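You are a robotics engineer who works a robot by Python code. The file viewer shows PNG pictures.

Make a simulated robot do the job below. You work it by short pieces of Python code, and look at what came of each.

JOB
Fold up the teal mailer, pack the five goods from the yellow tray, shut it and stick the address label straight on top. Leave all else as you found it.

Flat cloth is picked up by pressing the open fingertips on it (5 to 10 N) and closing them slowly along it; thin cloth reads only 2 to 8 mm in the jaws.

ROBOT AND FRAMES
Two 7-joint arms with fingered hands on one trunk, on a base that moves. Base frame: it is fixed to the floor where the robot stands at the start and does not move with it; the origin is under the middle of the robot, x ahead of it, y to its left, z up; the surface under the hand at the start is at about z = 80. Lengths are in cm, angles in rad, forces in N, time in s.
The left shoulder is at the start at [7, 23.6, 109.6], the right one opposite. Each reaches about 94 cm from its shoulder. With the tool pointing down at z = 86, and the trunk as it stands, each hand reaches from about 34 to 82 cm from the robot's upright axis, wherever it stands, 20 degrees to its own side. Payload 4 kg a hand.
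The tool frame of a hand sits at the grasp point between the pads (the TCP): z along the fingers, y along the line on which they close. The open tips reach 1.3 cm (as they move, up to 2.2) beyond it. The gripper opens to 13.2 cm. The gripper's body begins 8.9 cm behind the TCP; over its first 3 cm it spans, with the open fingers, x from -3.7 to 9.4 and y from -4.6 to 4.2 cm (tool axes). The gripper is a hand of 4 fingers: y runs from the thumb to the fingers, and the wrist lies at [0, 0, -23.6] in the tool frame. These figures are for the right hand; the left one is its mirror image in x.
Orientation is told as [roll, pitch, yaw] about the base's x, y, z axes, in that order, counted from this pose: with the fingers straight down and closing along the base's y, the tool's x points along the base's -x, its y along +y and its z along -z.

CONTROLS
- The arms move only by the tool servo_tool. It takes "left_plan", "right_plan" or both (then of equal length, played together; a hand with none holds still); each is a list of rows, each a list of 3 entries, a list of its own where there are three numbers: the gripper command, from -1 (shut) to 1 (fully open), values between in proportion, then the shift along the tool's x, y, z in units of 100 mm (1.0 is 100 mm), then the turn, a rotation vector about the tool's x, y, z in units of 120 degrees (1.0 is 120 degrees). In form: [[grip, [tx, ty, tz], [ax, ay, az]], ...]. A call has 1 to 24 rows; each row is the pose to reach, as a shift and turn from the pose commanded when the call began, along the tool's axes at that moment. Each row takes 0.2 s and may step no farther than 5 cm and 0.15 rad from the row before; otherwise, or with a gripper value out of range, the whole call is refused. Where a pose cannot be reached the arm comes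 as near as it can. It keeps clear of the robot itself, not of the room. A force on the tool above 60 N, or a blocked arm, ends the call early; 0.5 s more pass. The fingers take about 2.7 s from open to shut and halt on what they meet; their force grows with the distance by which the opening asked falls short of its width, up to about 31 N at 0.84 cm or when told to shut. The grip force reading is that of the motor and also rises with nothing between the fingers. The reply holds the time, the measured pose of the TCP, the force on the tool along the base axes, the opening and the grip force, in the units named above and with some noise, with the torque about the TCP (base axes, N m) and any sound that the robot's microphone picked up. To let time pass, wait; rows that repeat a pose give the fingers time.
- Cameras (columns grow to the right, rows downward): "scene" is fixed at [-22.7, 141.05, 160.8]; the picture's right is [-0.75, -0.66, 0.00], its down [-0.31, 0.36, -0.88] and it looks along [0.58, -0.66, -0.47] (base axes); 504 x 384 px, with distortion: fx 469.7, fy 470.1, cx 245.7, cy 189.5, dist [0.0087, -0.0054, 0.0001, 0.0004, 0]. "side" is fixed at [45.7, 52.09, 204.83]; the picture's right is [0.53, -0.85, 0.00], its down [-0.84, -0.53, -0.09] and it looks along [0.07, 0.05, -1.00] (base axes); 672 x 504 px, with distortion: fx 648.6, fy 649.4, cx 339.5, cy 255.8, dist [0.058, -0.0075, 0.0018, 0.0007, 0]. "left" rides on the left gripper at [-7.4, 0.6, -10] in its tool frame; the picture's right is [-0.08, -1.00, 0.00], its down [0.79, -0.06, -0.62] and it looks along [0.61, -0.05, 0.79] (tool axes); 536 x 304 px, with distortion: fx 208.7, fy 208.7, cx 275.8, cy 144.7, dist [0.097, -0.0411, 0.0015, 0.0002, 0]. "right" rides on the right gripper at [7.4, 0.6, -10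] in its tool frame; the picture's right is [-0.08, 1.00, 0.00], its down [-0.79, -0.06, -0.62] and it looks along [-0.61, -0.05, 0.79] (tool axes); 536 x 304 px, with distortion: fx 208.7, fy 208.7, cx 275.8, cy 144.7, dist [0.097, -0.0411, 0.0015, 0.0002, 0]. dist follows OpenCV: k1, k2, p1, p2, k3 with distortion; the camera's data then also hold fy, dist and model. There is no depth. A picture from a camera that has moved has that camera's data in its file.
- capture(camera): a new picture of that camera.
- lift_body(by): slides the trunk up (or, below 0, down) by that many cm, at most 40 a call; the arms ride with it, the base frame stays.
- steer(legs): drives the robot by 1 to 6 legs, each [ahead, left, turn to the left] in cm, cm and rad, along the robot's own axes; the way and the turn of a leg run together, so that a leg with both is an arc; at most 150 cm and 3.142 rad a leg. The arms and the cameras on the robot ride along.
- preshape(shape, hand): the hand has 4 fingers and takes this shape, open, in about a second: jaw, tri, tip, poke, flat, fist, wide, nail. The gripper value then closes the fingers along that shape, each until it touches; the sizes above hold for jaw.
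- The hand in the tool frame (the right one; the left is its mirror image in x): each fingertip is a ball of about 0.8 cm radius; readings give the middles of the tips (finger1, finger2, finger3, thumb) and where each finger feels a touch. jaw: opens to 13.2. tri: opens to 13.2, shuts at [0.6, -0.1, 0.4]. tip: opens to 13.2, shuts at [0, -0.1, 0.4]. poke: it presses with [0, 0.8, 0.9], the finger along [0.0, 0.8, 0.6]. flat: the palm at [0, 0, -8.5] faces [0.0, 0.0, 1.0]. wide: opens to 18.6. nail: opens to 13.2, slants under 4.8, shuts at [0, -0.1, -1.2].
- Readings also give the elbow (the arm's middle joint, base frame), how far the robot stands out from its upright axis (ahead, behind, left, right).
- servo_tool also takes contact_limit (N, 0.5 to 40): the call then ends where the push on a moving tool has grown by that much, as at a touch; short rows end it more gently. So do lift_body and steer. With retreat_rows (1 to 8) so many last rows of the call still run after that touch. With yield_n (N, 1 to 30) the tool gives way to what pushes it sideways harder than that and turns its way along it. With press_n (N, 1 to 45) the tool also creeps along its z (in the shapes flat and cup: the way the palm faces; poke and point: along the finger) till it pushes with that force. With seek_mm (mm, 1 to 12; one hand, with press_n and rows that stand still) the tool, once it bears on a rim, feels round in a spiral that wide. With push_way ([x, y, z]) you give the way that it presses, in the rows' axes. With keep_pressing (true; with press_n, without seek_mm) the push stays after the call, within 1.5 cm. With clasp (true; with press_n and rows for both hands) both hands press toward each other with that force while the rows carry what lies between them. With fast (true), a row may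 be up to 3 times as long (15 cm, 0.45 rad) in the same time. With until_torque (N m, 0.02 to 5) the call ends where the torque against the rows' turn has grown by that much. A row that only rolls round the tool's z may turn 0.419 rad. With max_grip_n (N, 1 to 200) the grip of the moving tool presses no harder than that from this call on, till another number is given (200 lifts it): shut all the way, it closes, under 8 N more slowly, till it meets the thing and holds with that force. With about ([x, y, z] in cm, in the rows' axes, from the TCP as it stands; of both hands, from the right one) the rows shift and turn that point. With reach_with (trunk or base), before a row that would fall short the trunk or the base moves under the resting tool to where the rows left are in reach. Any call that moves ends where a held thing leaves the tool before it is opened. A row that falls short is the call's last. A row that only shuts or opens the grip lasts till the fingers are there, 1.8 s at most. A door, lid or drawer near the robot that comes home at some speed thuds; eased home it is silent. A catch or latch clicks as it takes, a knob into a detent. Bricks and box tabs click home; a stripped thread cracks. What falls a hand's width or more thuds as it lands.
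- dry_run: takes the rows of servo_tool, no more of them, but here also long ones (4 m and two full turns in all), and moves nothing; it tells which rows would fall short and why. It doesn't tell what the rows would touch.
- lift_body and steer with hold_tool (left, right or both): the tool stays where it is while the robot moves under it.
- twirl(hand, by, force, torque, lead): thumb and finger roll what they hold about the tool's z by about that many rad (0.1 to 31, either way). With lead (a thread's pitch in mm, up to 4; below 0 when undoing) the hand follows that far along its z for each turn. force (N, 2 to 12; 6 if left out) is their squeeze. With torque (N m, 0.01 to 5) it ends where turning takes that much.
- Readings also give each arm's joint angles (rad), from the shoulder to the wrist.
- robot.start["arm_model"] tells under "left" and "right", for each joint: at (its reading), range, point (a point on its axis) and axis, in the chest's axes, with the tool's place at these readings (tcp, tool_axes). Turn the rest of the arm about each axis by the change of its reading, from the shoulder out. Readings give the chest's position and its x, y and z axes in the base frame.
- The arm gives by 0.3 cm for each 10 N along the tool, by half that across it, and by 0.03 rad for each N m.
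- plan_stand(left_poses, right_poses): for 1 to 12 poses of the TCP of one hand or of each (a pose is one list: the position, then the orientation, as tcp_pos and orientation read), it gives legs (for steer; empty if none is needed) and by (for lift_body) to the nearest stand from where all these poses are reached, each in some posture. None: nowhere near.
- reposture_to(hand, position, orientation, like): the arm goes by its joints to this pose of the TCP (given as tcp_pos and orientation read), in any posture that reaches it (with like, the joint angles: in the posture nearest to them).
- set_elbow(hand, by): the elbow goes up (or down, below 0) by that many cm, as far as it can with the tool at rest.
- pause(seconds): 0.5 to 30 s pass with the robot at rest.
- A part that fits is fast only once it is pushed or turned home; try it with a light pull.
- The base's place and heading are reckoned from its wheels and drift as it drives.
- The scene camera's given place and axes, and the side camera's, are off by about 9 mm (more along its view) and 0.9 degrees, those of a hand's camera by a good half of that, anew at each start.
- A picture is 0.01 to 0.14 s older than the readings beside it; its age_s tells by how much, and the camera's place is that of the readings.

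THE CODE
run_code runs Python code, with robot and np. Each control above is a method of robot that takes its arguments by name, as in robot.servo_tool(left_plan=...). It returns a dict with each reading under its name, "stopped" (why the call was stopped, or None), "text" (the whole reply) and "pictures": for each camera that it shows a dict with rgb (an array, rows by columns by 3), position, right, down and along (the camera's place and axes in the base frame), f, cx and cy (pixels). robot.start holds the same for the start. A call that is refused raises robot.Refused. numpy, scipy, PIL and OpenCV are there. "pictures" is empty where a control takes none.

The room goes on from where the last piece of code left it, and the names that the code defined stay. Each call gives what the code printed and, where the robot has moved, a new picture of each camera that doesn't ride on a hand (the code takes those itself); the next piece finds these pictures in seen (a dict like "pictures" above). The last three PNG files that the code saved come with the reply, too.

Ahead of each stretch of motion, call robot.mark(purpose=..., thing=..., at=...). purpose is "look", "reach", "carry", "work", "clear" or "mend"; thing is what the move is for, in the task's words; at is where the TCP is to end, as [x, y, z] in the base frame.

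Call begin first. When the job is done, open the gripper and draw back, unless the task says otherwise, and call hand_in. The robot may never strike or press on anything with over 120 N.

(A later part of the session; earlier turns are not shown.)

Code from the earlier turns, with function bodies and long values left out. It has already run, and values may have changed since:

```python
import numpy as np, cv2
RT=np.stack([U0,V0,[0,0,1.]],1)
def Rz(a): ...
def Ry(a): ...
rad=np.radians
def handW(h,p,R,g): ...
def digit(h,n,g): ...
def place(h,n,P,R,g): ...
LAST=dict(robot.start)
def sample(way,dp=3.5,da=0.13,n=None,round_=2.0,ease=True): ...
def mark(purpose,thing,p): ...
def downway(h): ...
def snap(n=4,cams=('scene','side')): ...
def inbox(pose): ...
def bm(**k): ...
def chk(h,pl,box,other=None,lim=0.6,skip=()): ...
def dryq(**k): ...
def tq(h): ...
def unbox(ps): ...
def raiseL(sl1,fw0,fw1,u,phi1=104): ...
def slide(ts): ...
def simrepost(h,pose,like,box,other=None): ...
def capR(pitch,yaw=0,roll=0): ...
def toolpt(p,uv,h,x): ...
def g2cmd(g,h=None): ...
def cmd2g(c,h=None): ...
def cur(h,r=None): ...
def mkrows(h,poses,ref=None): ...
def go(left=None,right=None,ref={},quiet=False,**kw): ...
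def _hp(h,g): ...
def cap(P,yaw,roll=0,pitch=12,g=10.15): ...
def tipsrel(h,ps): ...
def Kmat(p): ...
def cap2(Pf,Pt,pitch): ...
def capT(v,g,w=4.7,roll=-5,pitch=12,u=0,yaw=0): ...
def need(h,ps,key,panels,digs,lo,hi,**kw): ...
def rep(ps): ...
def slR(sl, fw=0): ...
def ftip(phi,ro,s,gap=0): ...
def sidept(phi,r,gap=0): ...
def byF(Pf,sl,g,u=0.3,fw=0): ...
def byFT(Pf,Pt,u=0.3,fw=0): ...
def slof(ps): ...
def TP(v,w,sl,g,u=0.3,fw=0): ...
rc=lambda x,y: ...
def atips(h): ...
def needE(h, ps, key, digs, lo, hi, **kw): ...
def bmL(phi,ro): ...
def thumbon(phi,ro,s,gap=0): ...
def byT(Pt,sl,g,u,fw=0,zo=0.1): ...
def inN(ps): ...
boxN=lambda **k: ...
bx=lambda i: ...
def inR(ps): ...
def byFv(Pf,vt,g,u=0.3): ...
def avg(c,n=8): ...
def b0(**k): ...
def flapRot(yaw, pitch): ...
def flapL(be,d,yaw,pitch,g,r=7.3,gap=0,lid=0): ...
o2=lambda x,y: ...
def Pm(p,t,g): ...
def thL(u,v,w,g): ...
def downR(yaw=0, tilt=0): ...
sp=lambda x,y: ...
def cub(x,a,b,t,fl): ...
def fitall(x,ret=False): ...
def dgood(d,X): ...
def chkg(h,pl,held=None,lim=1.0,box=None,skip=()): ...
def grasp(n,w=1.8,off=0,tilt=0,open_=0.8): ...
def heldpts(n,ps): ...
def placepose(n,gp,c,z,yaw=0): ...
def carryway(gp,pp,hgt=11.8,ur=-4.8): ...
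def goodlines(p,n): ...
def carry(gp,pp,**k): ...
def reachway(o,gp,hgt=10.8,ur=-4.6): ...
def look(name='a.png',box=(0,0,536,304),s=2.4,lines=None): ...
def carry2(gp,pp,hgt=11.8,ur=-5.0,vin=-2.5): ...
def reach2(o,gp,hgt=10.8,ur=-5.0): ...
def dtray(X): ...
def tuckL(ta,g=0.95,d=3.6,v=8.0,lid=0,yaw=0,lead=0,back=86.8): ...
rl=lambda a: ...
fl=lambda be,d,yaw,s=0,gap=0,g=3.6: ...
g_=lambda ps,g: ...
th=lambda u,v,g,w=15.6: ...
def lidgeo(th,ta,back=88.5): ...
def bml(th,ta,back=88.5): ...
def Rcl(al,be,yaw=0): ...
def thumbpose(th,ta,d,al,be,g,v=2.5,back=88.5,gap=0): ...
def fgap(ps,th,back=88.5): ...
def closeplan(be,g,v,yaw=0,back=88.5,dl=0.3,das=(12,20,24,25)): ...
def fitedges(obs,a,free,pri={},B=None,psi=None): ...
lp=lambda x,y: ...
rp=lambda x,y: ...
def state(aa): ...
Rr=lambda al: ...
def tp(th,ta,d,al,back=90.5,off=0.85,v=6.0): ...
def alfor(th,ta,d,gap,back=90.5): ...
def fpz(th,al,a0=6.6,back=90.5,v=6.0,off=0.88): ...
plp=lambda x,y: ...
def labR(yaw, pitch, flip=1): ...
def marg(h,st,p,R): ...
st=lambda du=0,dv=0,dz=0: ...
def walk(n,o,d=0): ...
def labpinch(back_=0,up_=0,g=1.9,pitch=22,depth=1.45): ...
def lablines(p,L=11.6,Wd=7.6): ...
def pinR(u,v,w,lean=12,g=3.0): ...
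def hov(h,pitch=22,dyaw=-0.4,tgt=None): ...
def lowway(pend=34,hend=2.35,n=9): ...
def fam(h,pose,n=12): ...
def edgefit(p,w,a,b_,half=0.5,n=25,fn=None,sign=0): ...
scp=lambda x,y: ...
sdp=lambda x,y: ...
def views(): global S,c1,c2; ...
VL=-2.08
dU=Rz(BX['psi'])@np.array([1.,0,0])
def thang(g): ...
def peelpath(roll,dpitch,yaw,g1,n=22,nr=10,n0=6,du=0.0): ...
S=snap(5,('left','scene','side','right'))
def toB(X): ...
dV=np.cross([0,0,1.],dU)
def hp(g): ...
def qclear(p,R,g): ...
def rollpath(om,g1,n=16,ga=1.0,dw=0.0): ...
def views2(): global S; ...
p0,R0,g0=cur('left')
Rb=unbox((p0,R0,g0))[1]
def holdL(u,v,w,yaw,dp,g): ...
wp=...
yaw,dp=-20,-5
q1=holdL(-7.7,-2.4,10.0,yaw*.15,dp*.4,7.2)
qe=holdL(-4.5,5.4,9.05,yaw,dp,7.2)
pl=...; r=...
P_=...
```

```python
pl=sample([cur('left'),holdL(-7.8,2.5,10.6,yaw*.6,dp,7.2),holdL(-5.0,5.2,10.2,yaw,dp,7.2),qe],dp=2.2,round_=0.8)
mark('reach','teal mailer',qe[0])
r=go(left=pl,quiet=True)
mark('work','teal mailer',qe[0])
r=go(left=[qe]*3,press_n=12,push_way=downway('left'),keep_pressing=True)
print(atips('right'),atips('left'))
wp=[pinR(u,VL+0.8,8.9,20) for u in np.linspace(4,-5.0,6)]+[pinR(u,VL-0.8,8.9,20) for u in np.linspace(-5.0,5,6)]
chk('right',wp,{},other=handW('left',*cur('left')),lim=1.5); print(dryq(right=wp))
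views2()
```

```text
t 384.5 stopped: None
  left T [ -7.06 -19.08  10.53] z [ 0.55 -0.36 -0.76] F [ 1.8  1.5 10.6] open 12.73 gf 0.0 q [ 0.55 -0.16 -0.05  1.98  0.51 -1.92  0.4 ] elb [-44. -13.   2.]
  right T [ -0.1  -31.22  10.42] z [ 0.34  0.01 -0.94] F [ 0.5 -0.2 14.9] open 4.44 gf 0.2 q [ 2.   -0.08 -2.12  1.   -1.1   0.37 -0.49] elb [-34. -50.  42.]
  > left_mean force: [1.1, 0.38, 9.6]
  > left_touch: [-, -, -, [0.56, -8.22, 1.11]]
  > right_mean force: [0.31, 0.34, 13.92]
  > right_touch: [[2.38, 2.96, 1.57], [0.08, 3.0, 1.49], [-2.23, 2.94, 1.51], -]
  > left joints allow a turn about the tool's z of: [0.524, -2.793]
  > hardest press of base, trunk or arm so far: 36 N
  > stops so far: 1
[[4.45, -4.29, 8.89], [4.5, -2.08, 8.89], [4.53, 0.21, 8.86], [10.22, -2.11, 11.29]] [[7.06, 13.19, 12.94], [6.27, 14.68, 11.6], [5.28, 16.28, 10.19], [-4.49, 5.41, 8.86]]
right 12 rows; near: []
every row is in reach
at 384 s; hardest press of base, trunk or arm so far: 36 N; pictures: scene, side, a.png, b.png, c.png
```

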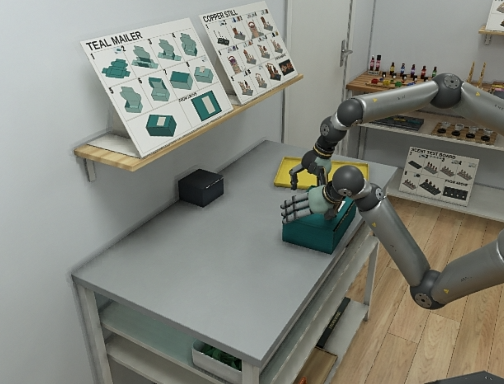

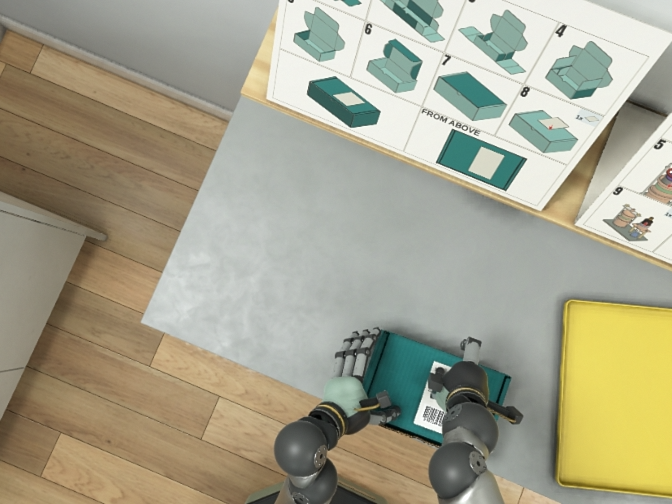

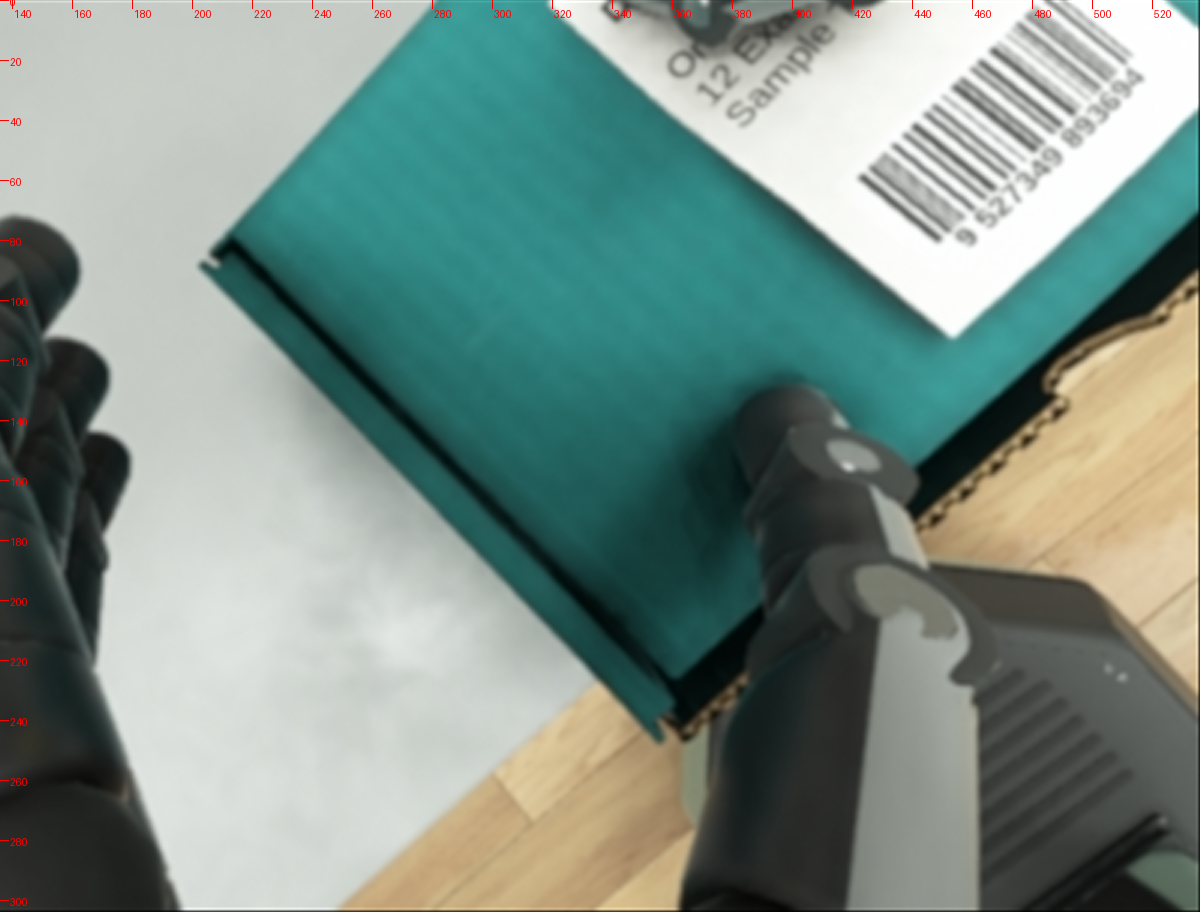

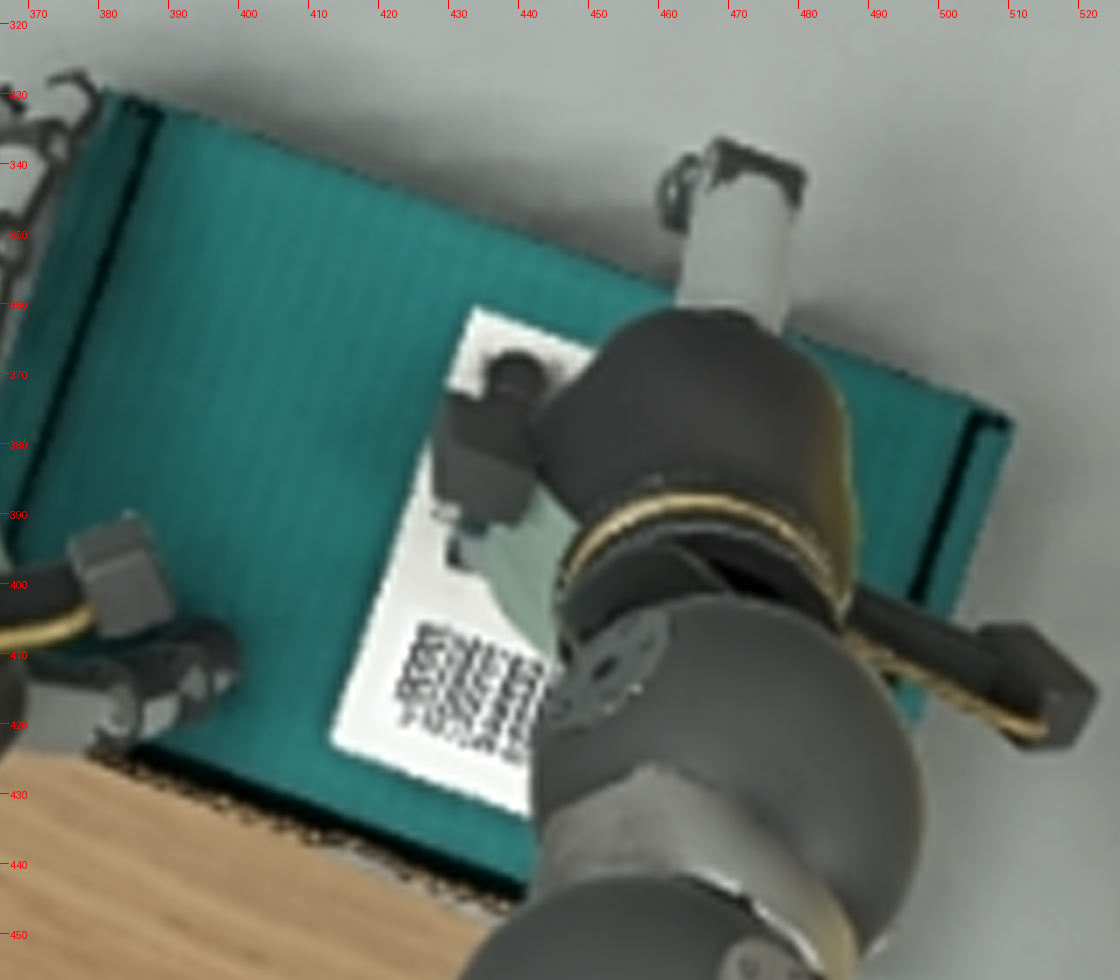

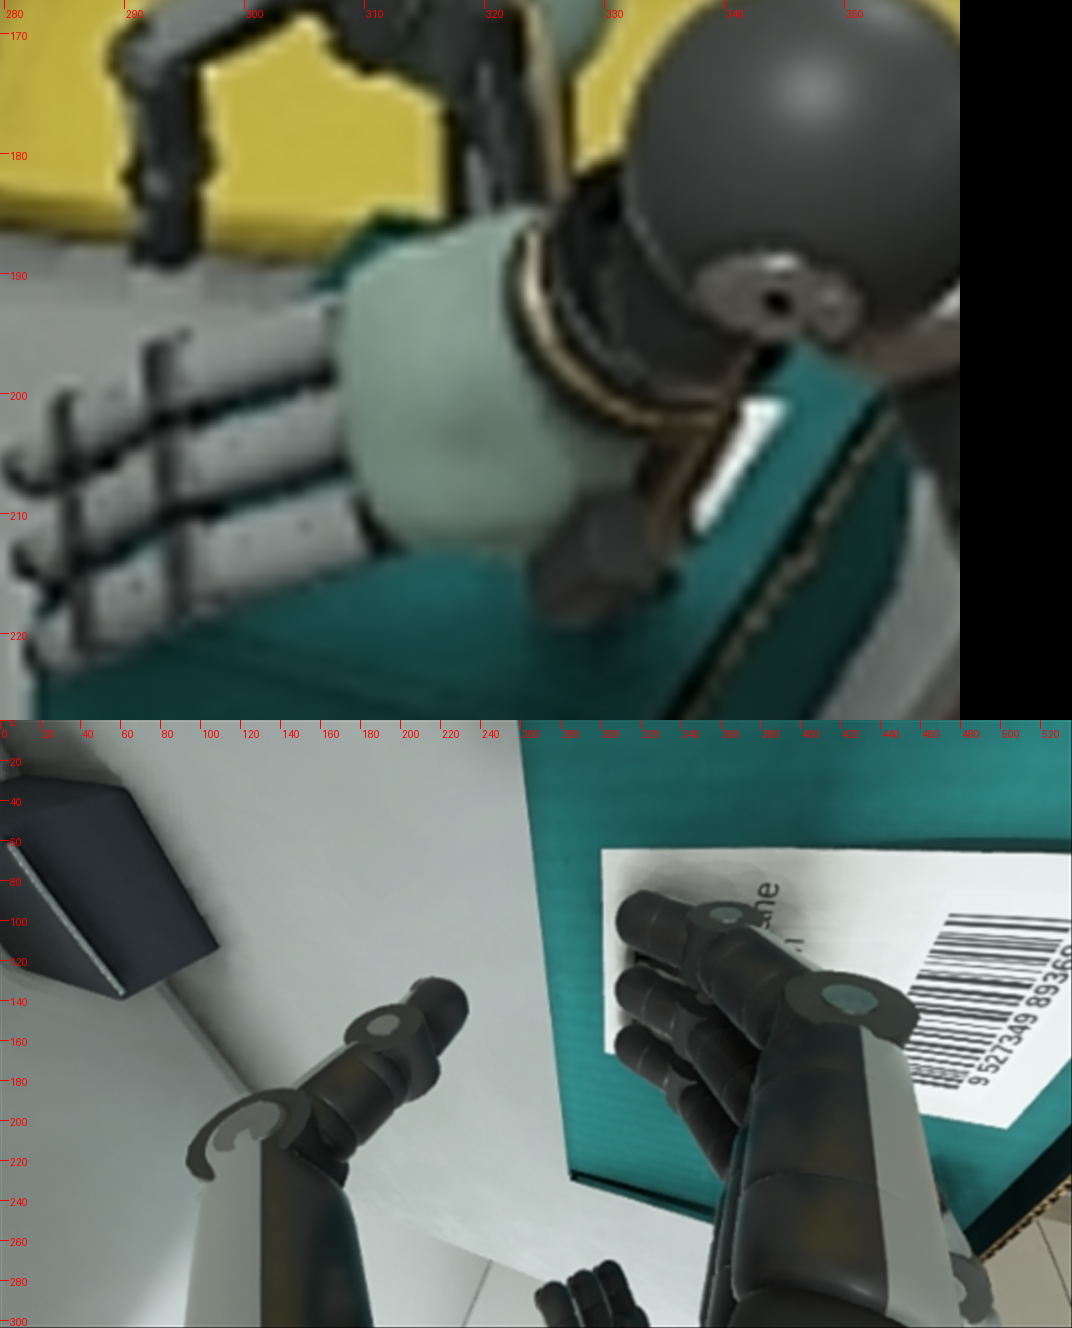

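```python
def corner(): 
    s=snap(2,('left',))['left']; return edgefit(s,8.1,(-5.2,1.6),(-3,1.6),half=0.7)[0][1], edgefit(s,8.1,(-5.65,-0.5),(-5.65,1.0),half=0.9)[0][0]
c0=corner()
p,R,g=cur('right'); mark('work','address label',p-9.4*dU+0.7*dV)
pl=[(p-dU*a+dV*0.7*min(1,a/2.0),R,g) for a in (0.3,0.9,1.6,2.3,3.0)]
r=go(right=pl,press_n=9,push_way=downway('right'),keep_pressing=True,quiet=True)
c1_=corner(); print(c0,c1_,(np.array(LAST['right_force'])@RT).round(1),(np.array(LAST['left_force'])@RT).round(1),atips('right'))
if abs(c1_[1]-c0[1])<0.3 and abs(c1_[0]-c0[0])<0.3 and r['stopped'] is None:
    p,R,g=cur('right'); L_=atips('right')[1][0]+5.0
    pl=[(p-dU*L_*s,R,g) for s in (0.08,0.2,0.32,0.44,0.56,0.68,0.8,0.92,1.0)]
    r=go(right=pl,press_n=9,push_way=downway('right'),keep_pressing=True)
    print(atips('right'),atips('left'))
views2()
```

```text
(np.float64(1.67), np.float64(-5.83)) (np.float64(1.63), np.float64(-5.84)) [ 1.8 -0.8  8.9] [ 0.8  2.2 11.4] [[1.62, -3.53, 8.76], [1.72, -1.32, 8.75], [1.69, 1.03, 8.75], [7.37, -1.33, 11.19]]
t 388.2 stopped: None
  left T [ -7.02 -19.    10.43] z [ 0.54 -0.36 -0.76] F [ 0.1  2.1 11.1] open 12.73 gf 0.0 q [ 0.56 -0.17 -0.04  1.97  0.51 -1.93  0.4 ] elb [-43. -14.   2.]
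  right T [ -9.6  -30.91  10.22] z [ 0.35  0.01 -0.94] F [ 2.1 -0.1  7.7] open 4.44 gf 0.0 q [ 2.07  0.1  -1.97  1.51 -1.16  0.17 -0.22] elb [-35. -55.  45.]
  > left_touch: [-, -, -, [0.64, -8.19, 1.08]]
  > right_touch: [[2.22, 2.96, 1.46], [0.06, 3.05, 1.44], [-2.16, 3.04, 1.49], -]
  > right joints allow a turn about the tool's z of: [3.316, -3.142]
  > hardest press of base, trunk or arm so far: 36 N
  > stops so far: 1
[[-5.02, -3.62, 8.68], [-4.93, -1.41, 8.67], [-4.89, 0.87, 8.58], [0.73, -1.42, 11.1]] [[7.14, 13.22, 12.77], [6.35, 14.72, 11.44], [5.37, 16.32, 10.03], [-4.64, 5.49, 8.84]]
at 388 s; hardest press of base, trunk or arm so far: 36 N; pictures: scene, side, a.png, b.png, c.png
```

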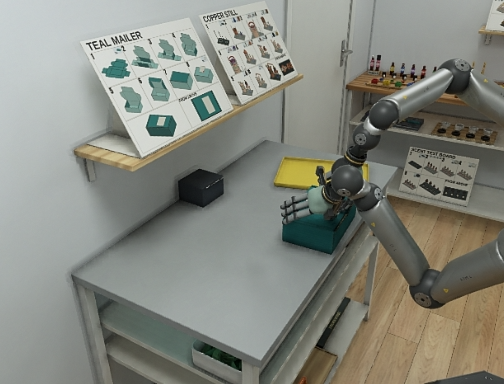

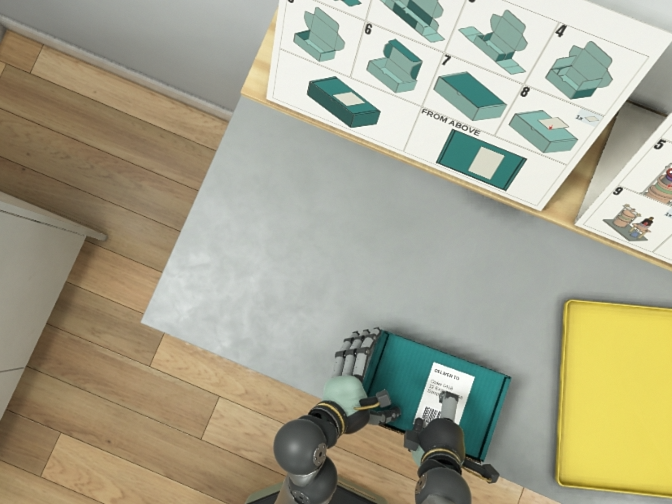

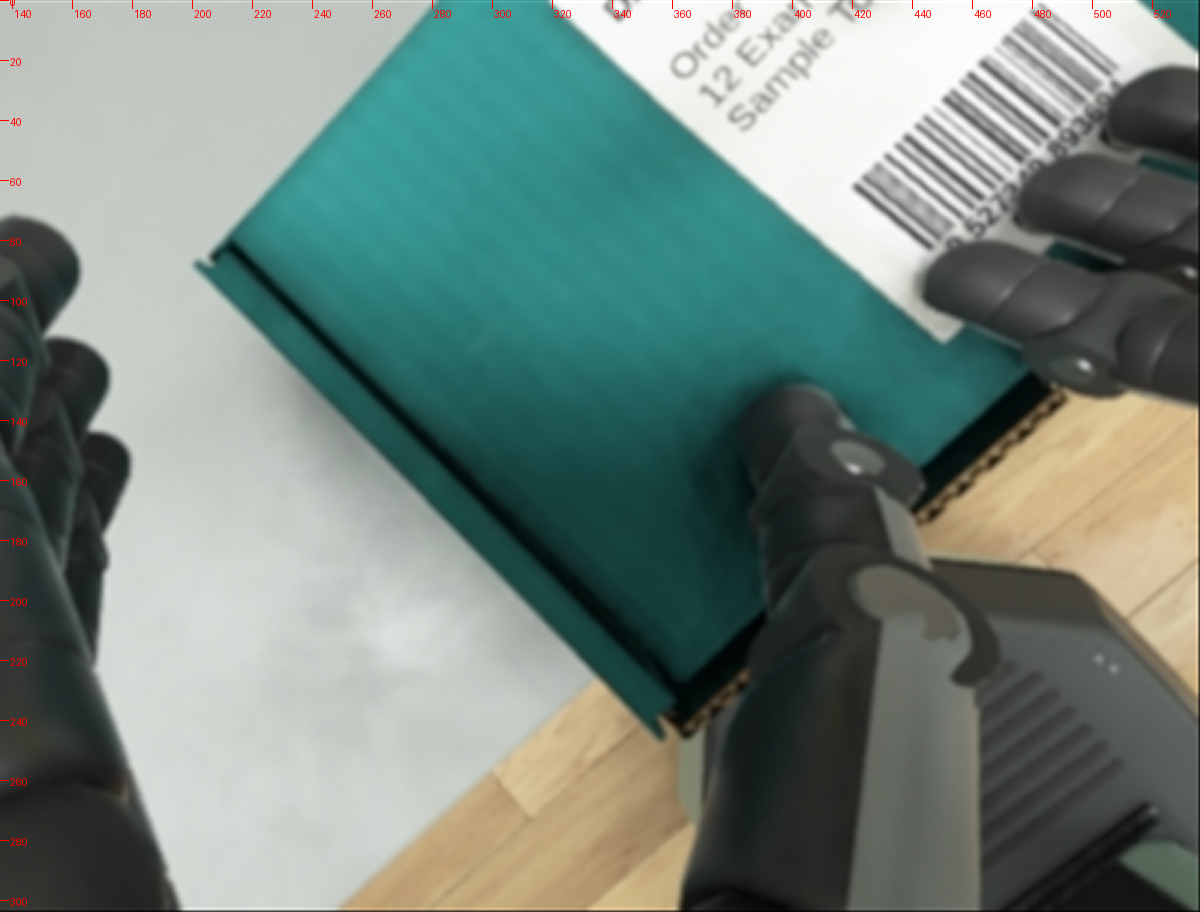

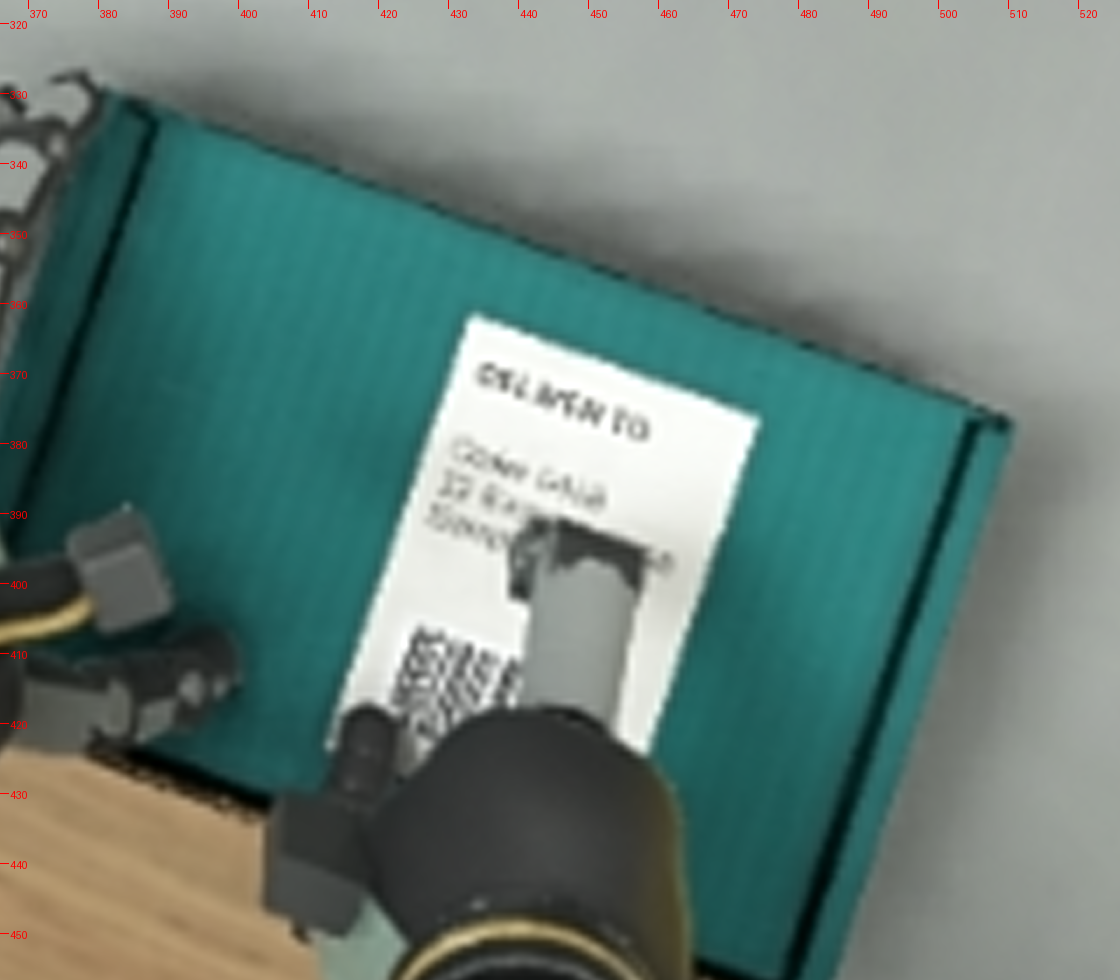

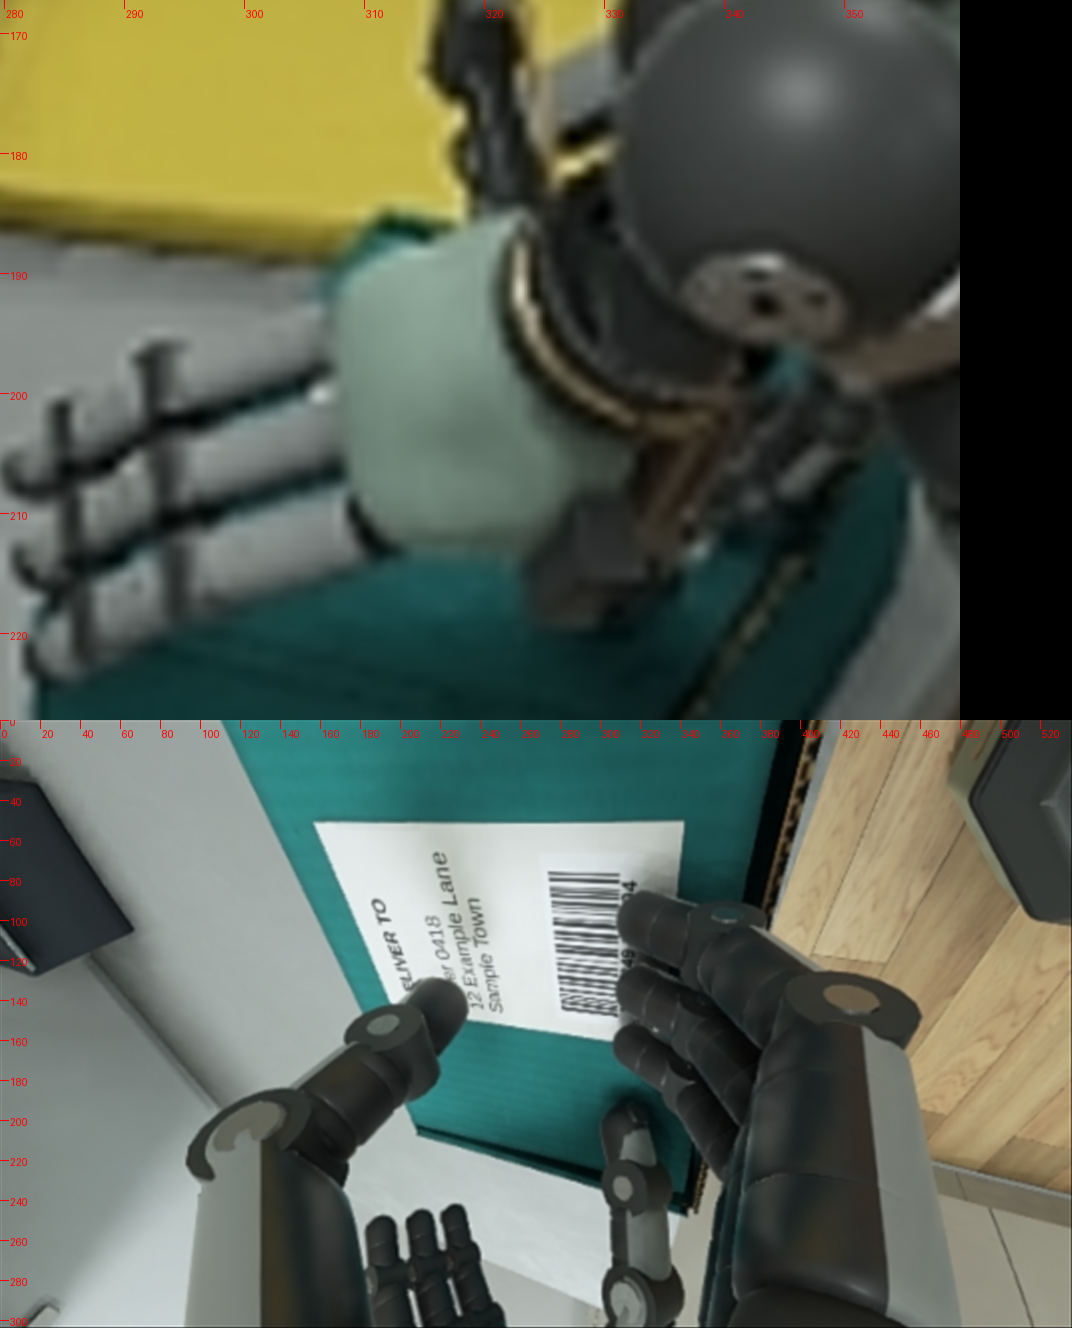

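```python
p,R,g=cur('right'); t_=np.array(atips('right')[1])
pts=[(-4.95,-2.0),(-4.9,-2.7),(-4.2,-3.0)]+[(u,-3.0) for u in (-3.1,-1.9,-0.7,0.5,1.7,2.9,4.0,4.7,5.0)]
pl=[(p+dU*(u-t_[0])+dV*(v-t_[1]),R,g) for u,v in pts]
mark('work','address label',pl[-1][0])
r=go(right=pl,press_n=14,push_way=downway('right'))
print(atips('right'),atips('left'))
views2()
```

```text
t 391.1 stopped: None
  left T [ -6.97 -19.11  10.38] z [ 0.55 -0.36 -0.75] F [ 3.   0.7 10.3] open 12.85 gf 0.0 q [ 0.55 -0.17 -0.05  1.97  0.51 -1.91  0.4 ] elb [-43. -14.   2.]
  right T [ -0.3  -32.    10.42] z [ 0.33  0.03 -0.94] F [-11.5  -0.2  14.9] open 4.61 gf 0.2 q [ 1.98 -0.06 -2.09  0.99 -1.12  0.36 -0.53] elb [-33. -50.  42.]
  > left_touch: [-, -, -, [0.58, -8.49, 0.97]]
  > right_touch: [[2.61, 2.92, 1.55], -, [-2.22, 3.84, 1.37], -]
  > right joints allow a turn about the tool's z of: [3.84, -2.793]
  > hardest press of base, trunk or arm so far: 36 N
  > stops so far: 1
[[4.34, -5.22, 8.91], [4.29, -2.87, 8.93], [3.5, -0.53, 8.77], [10.0, -2.84, 11.23]] [[7.14, 13.17, 12.79], [6.35, 14.66, 11.45], [5.36, 16.25, 10.03], [-4.75, 5.15, 8.62]]
at 391 s; hardest press of base, trunk or arm so far: 36 N; pictures: scene, side, a.png, b.png, c.png
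```

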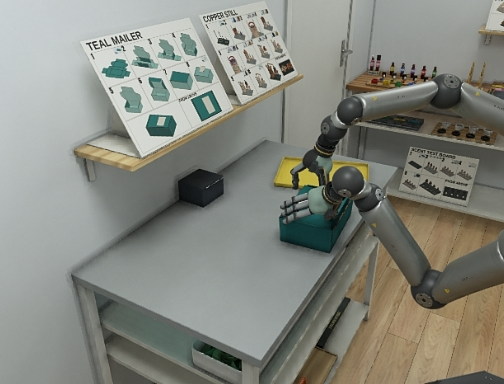

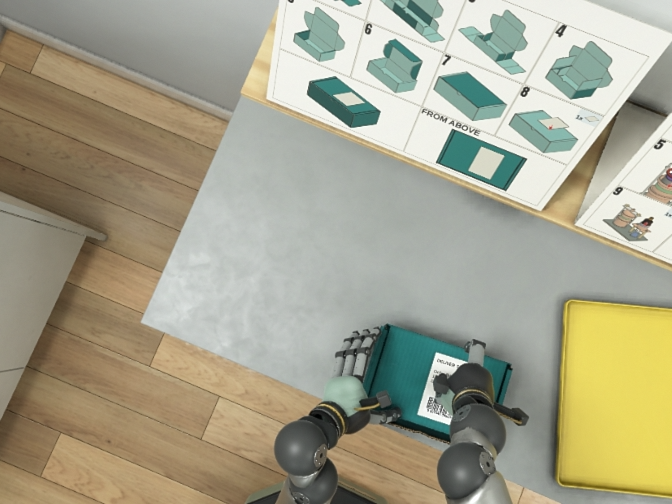

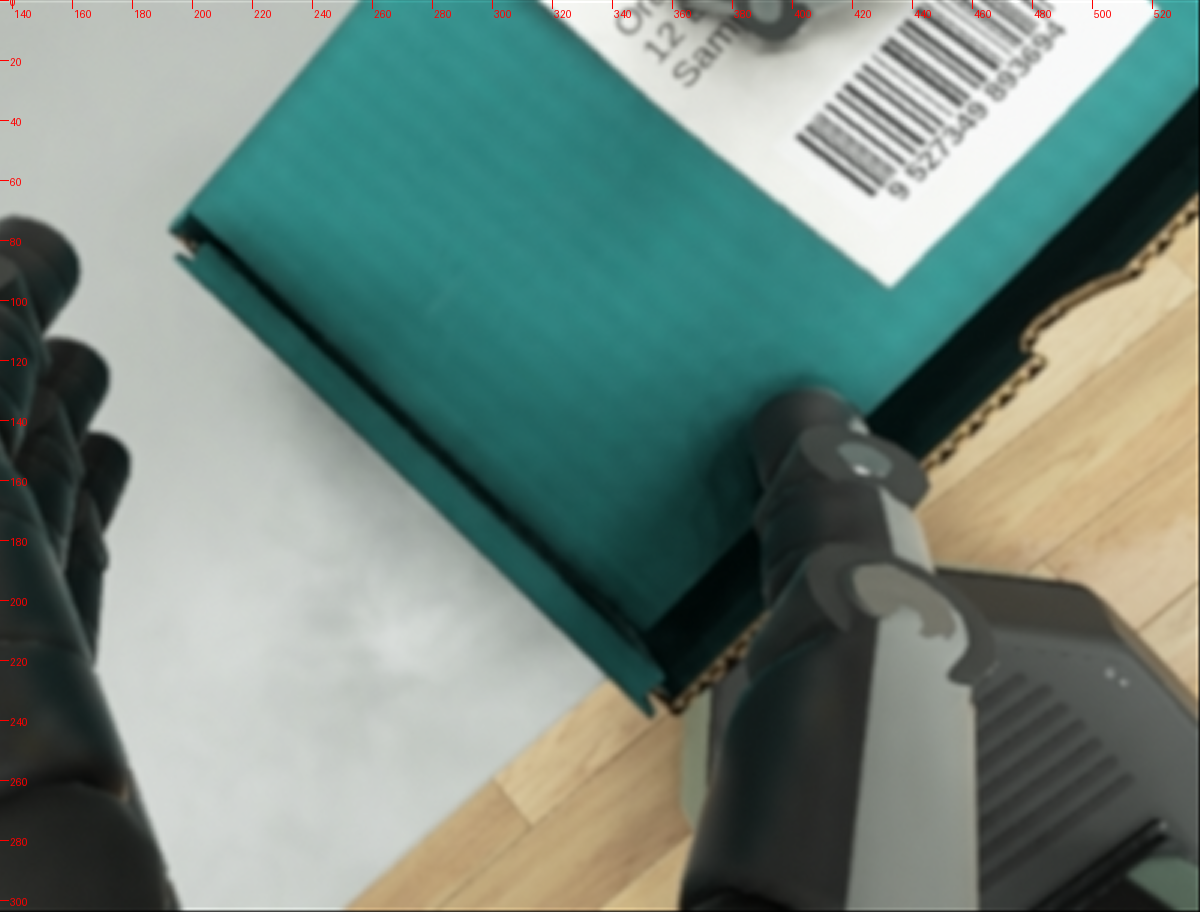

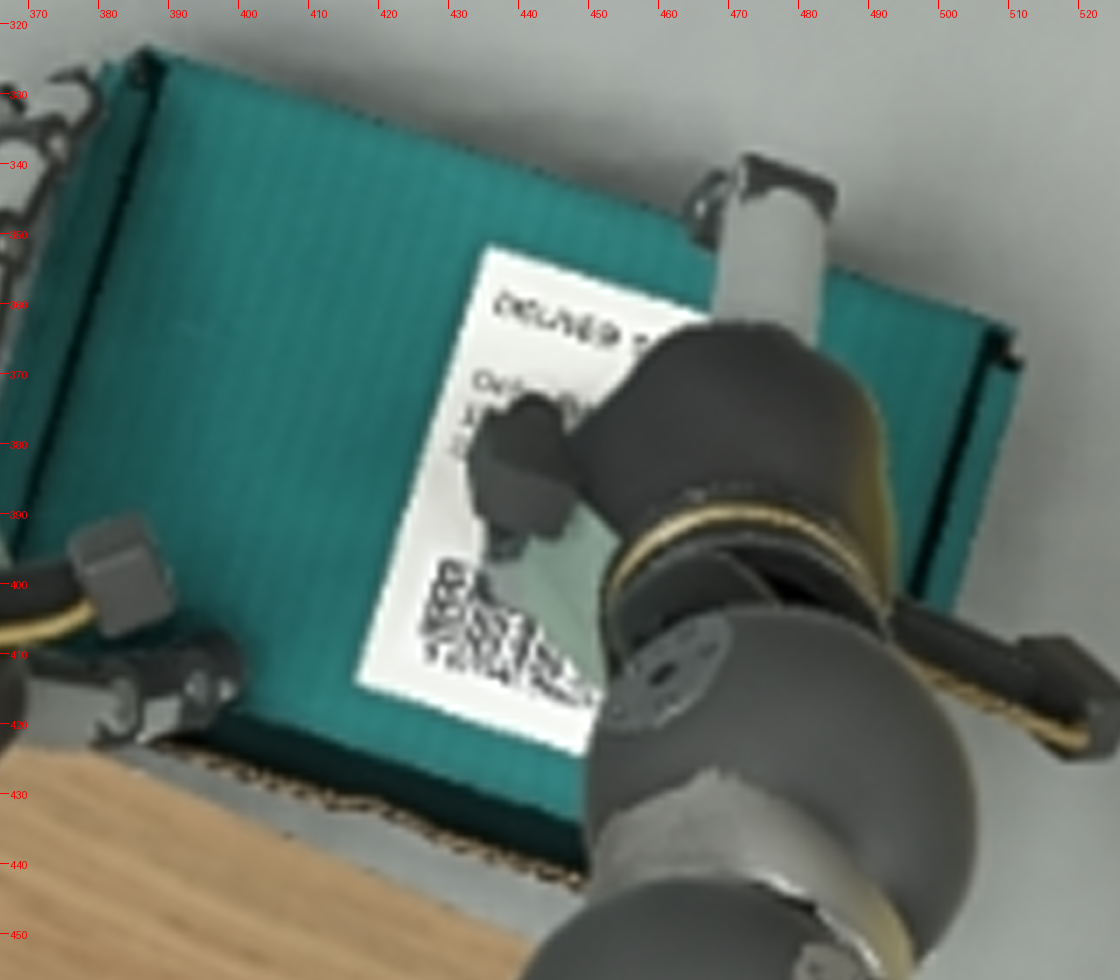

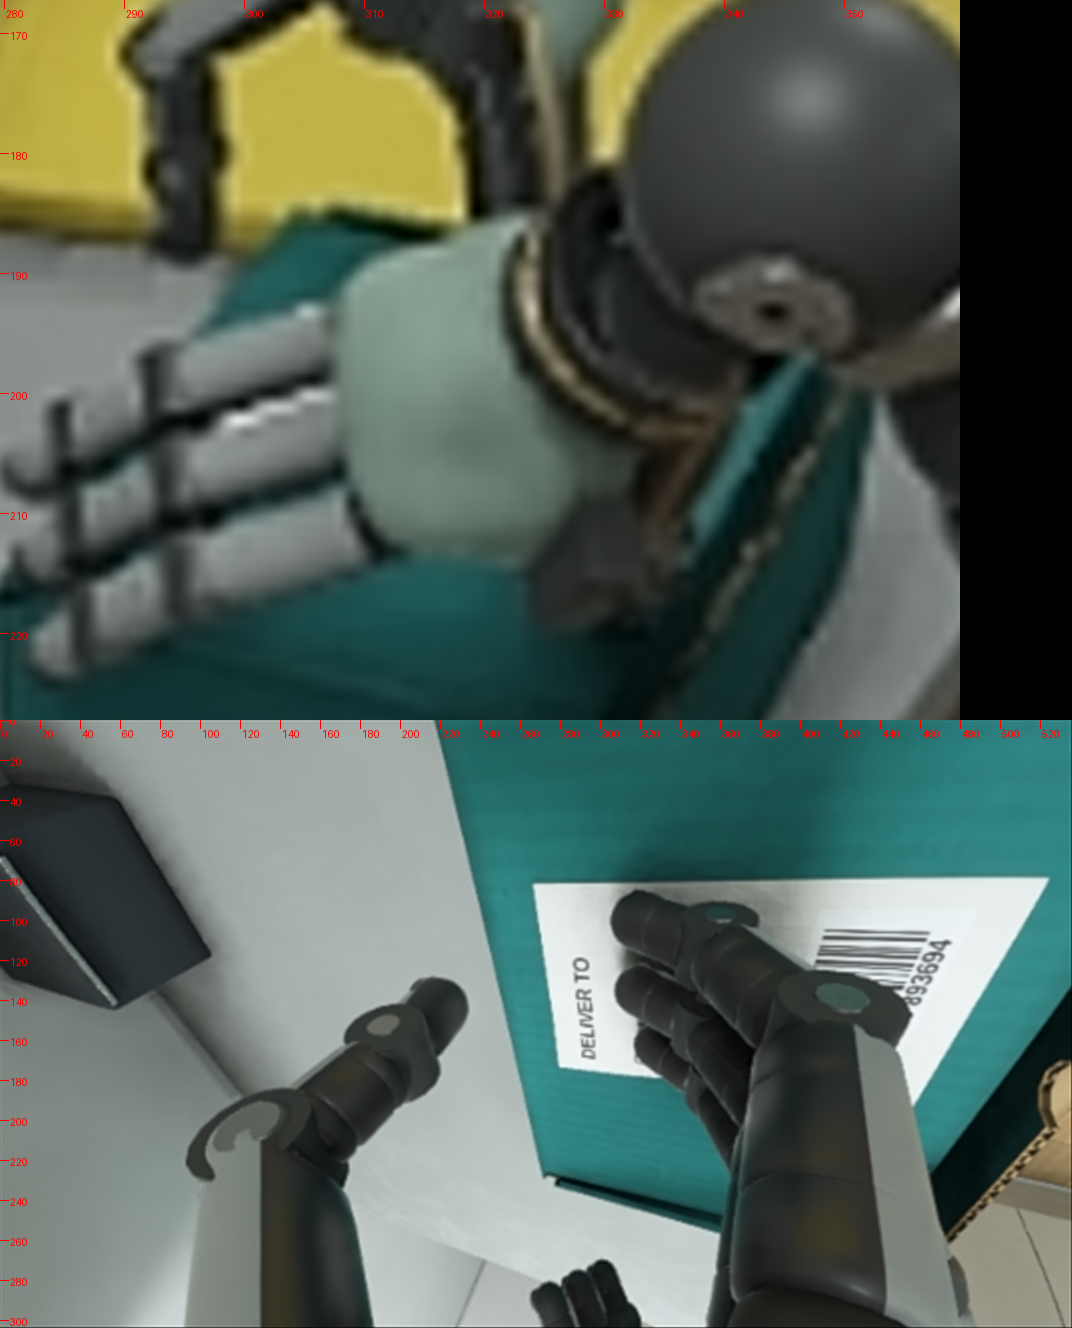

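```python
p,R,g=cur('right')
pl=[(p-dU*a,R,g) for a in (0.4,0.9,1.5,2.1,2.6)]
mark('mend','teal mailer',pl[-1][0])
r=go(right=pl)
print(atips('right'),atips('left'))
views2()
```

```text
t 392.6 stopped: None
  left T [ -7.   -19.08  10.2 ] z [ 0.54 -0.37 -0.76] F [-2.8 -1.2 10.7] open 12.91 gf 0.1 q [ 0.55 -0.17 -0.04  1.98  0.51 -1.93  0.39] elb [-44. -14.   2.]
  right T [ -2.19 -32.08  10.04] z [ 0.35  0.01 -0.94] F [5.9 2.9 6.4] open 4.07 gf 0.0 q [ 2.01  0.01 -2.04  1.17 -1.13  0.26 -0.44] elb [-34. -52.  43.]
  > left_touch: [-, -, -, [0.64, -8.72, 0.93]]
  > right_touch: [[2.17, 2.39, 1.33], [-0.08, 2.31, 1.38], [-2.11, 2.33, 1.32], -]
  > right joints allow a turn about the tool's z of: [3.665, -2.967]
  > hardest press of base, trunk or arm so far: 36 N
  > stops so far: 1
[[2.86, -5.25, 8.76], [2.87, -2.85, 8.79], [3.14, -0.53, 8.81], [8.09, -2.88, 10.93]] [[7.15, 13.16, 12.53], [6.36, 14.65, 11.19], [5.37, 16.24, 9.77], [-4.97, 5.2, 8.56]]
at 393 s; hardest press of base, trunk or arm so far: 36 N; pictures: scene, side, a.png, b.png, c.png
```

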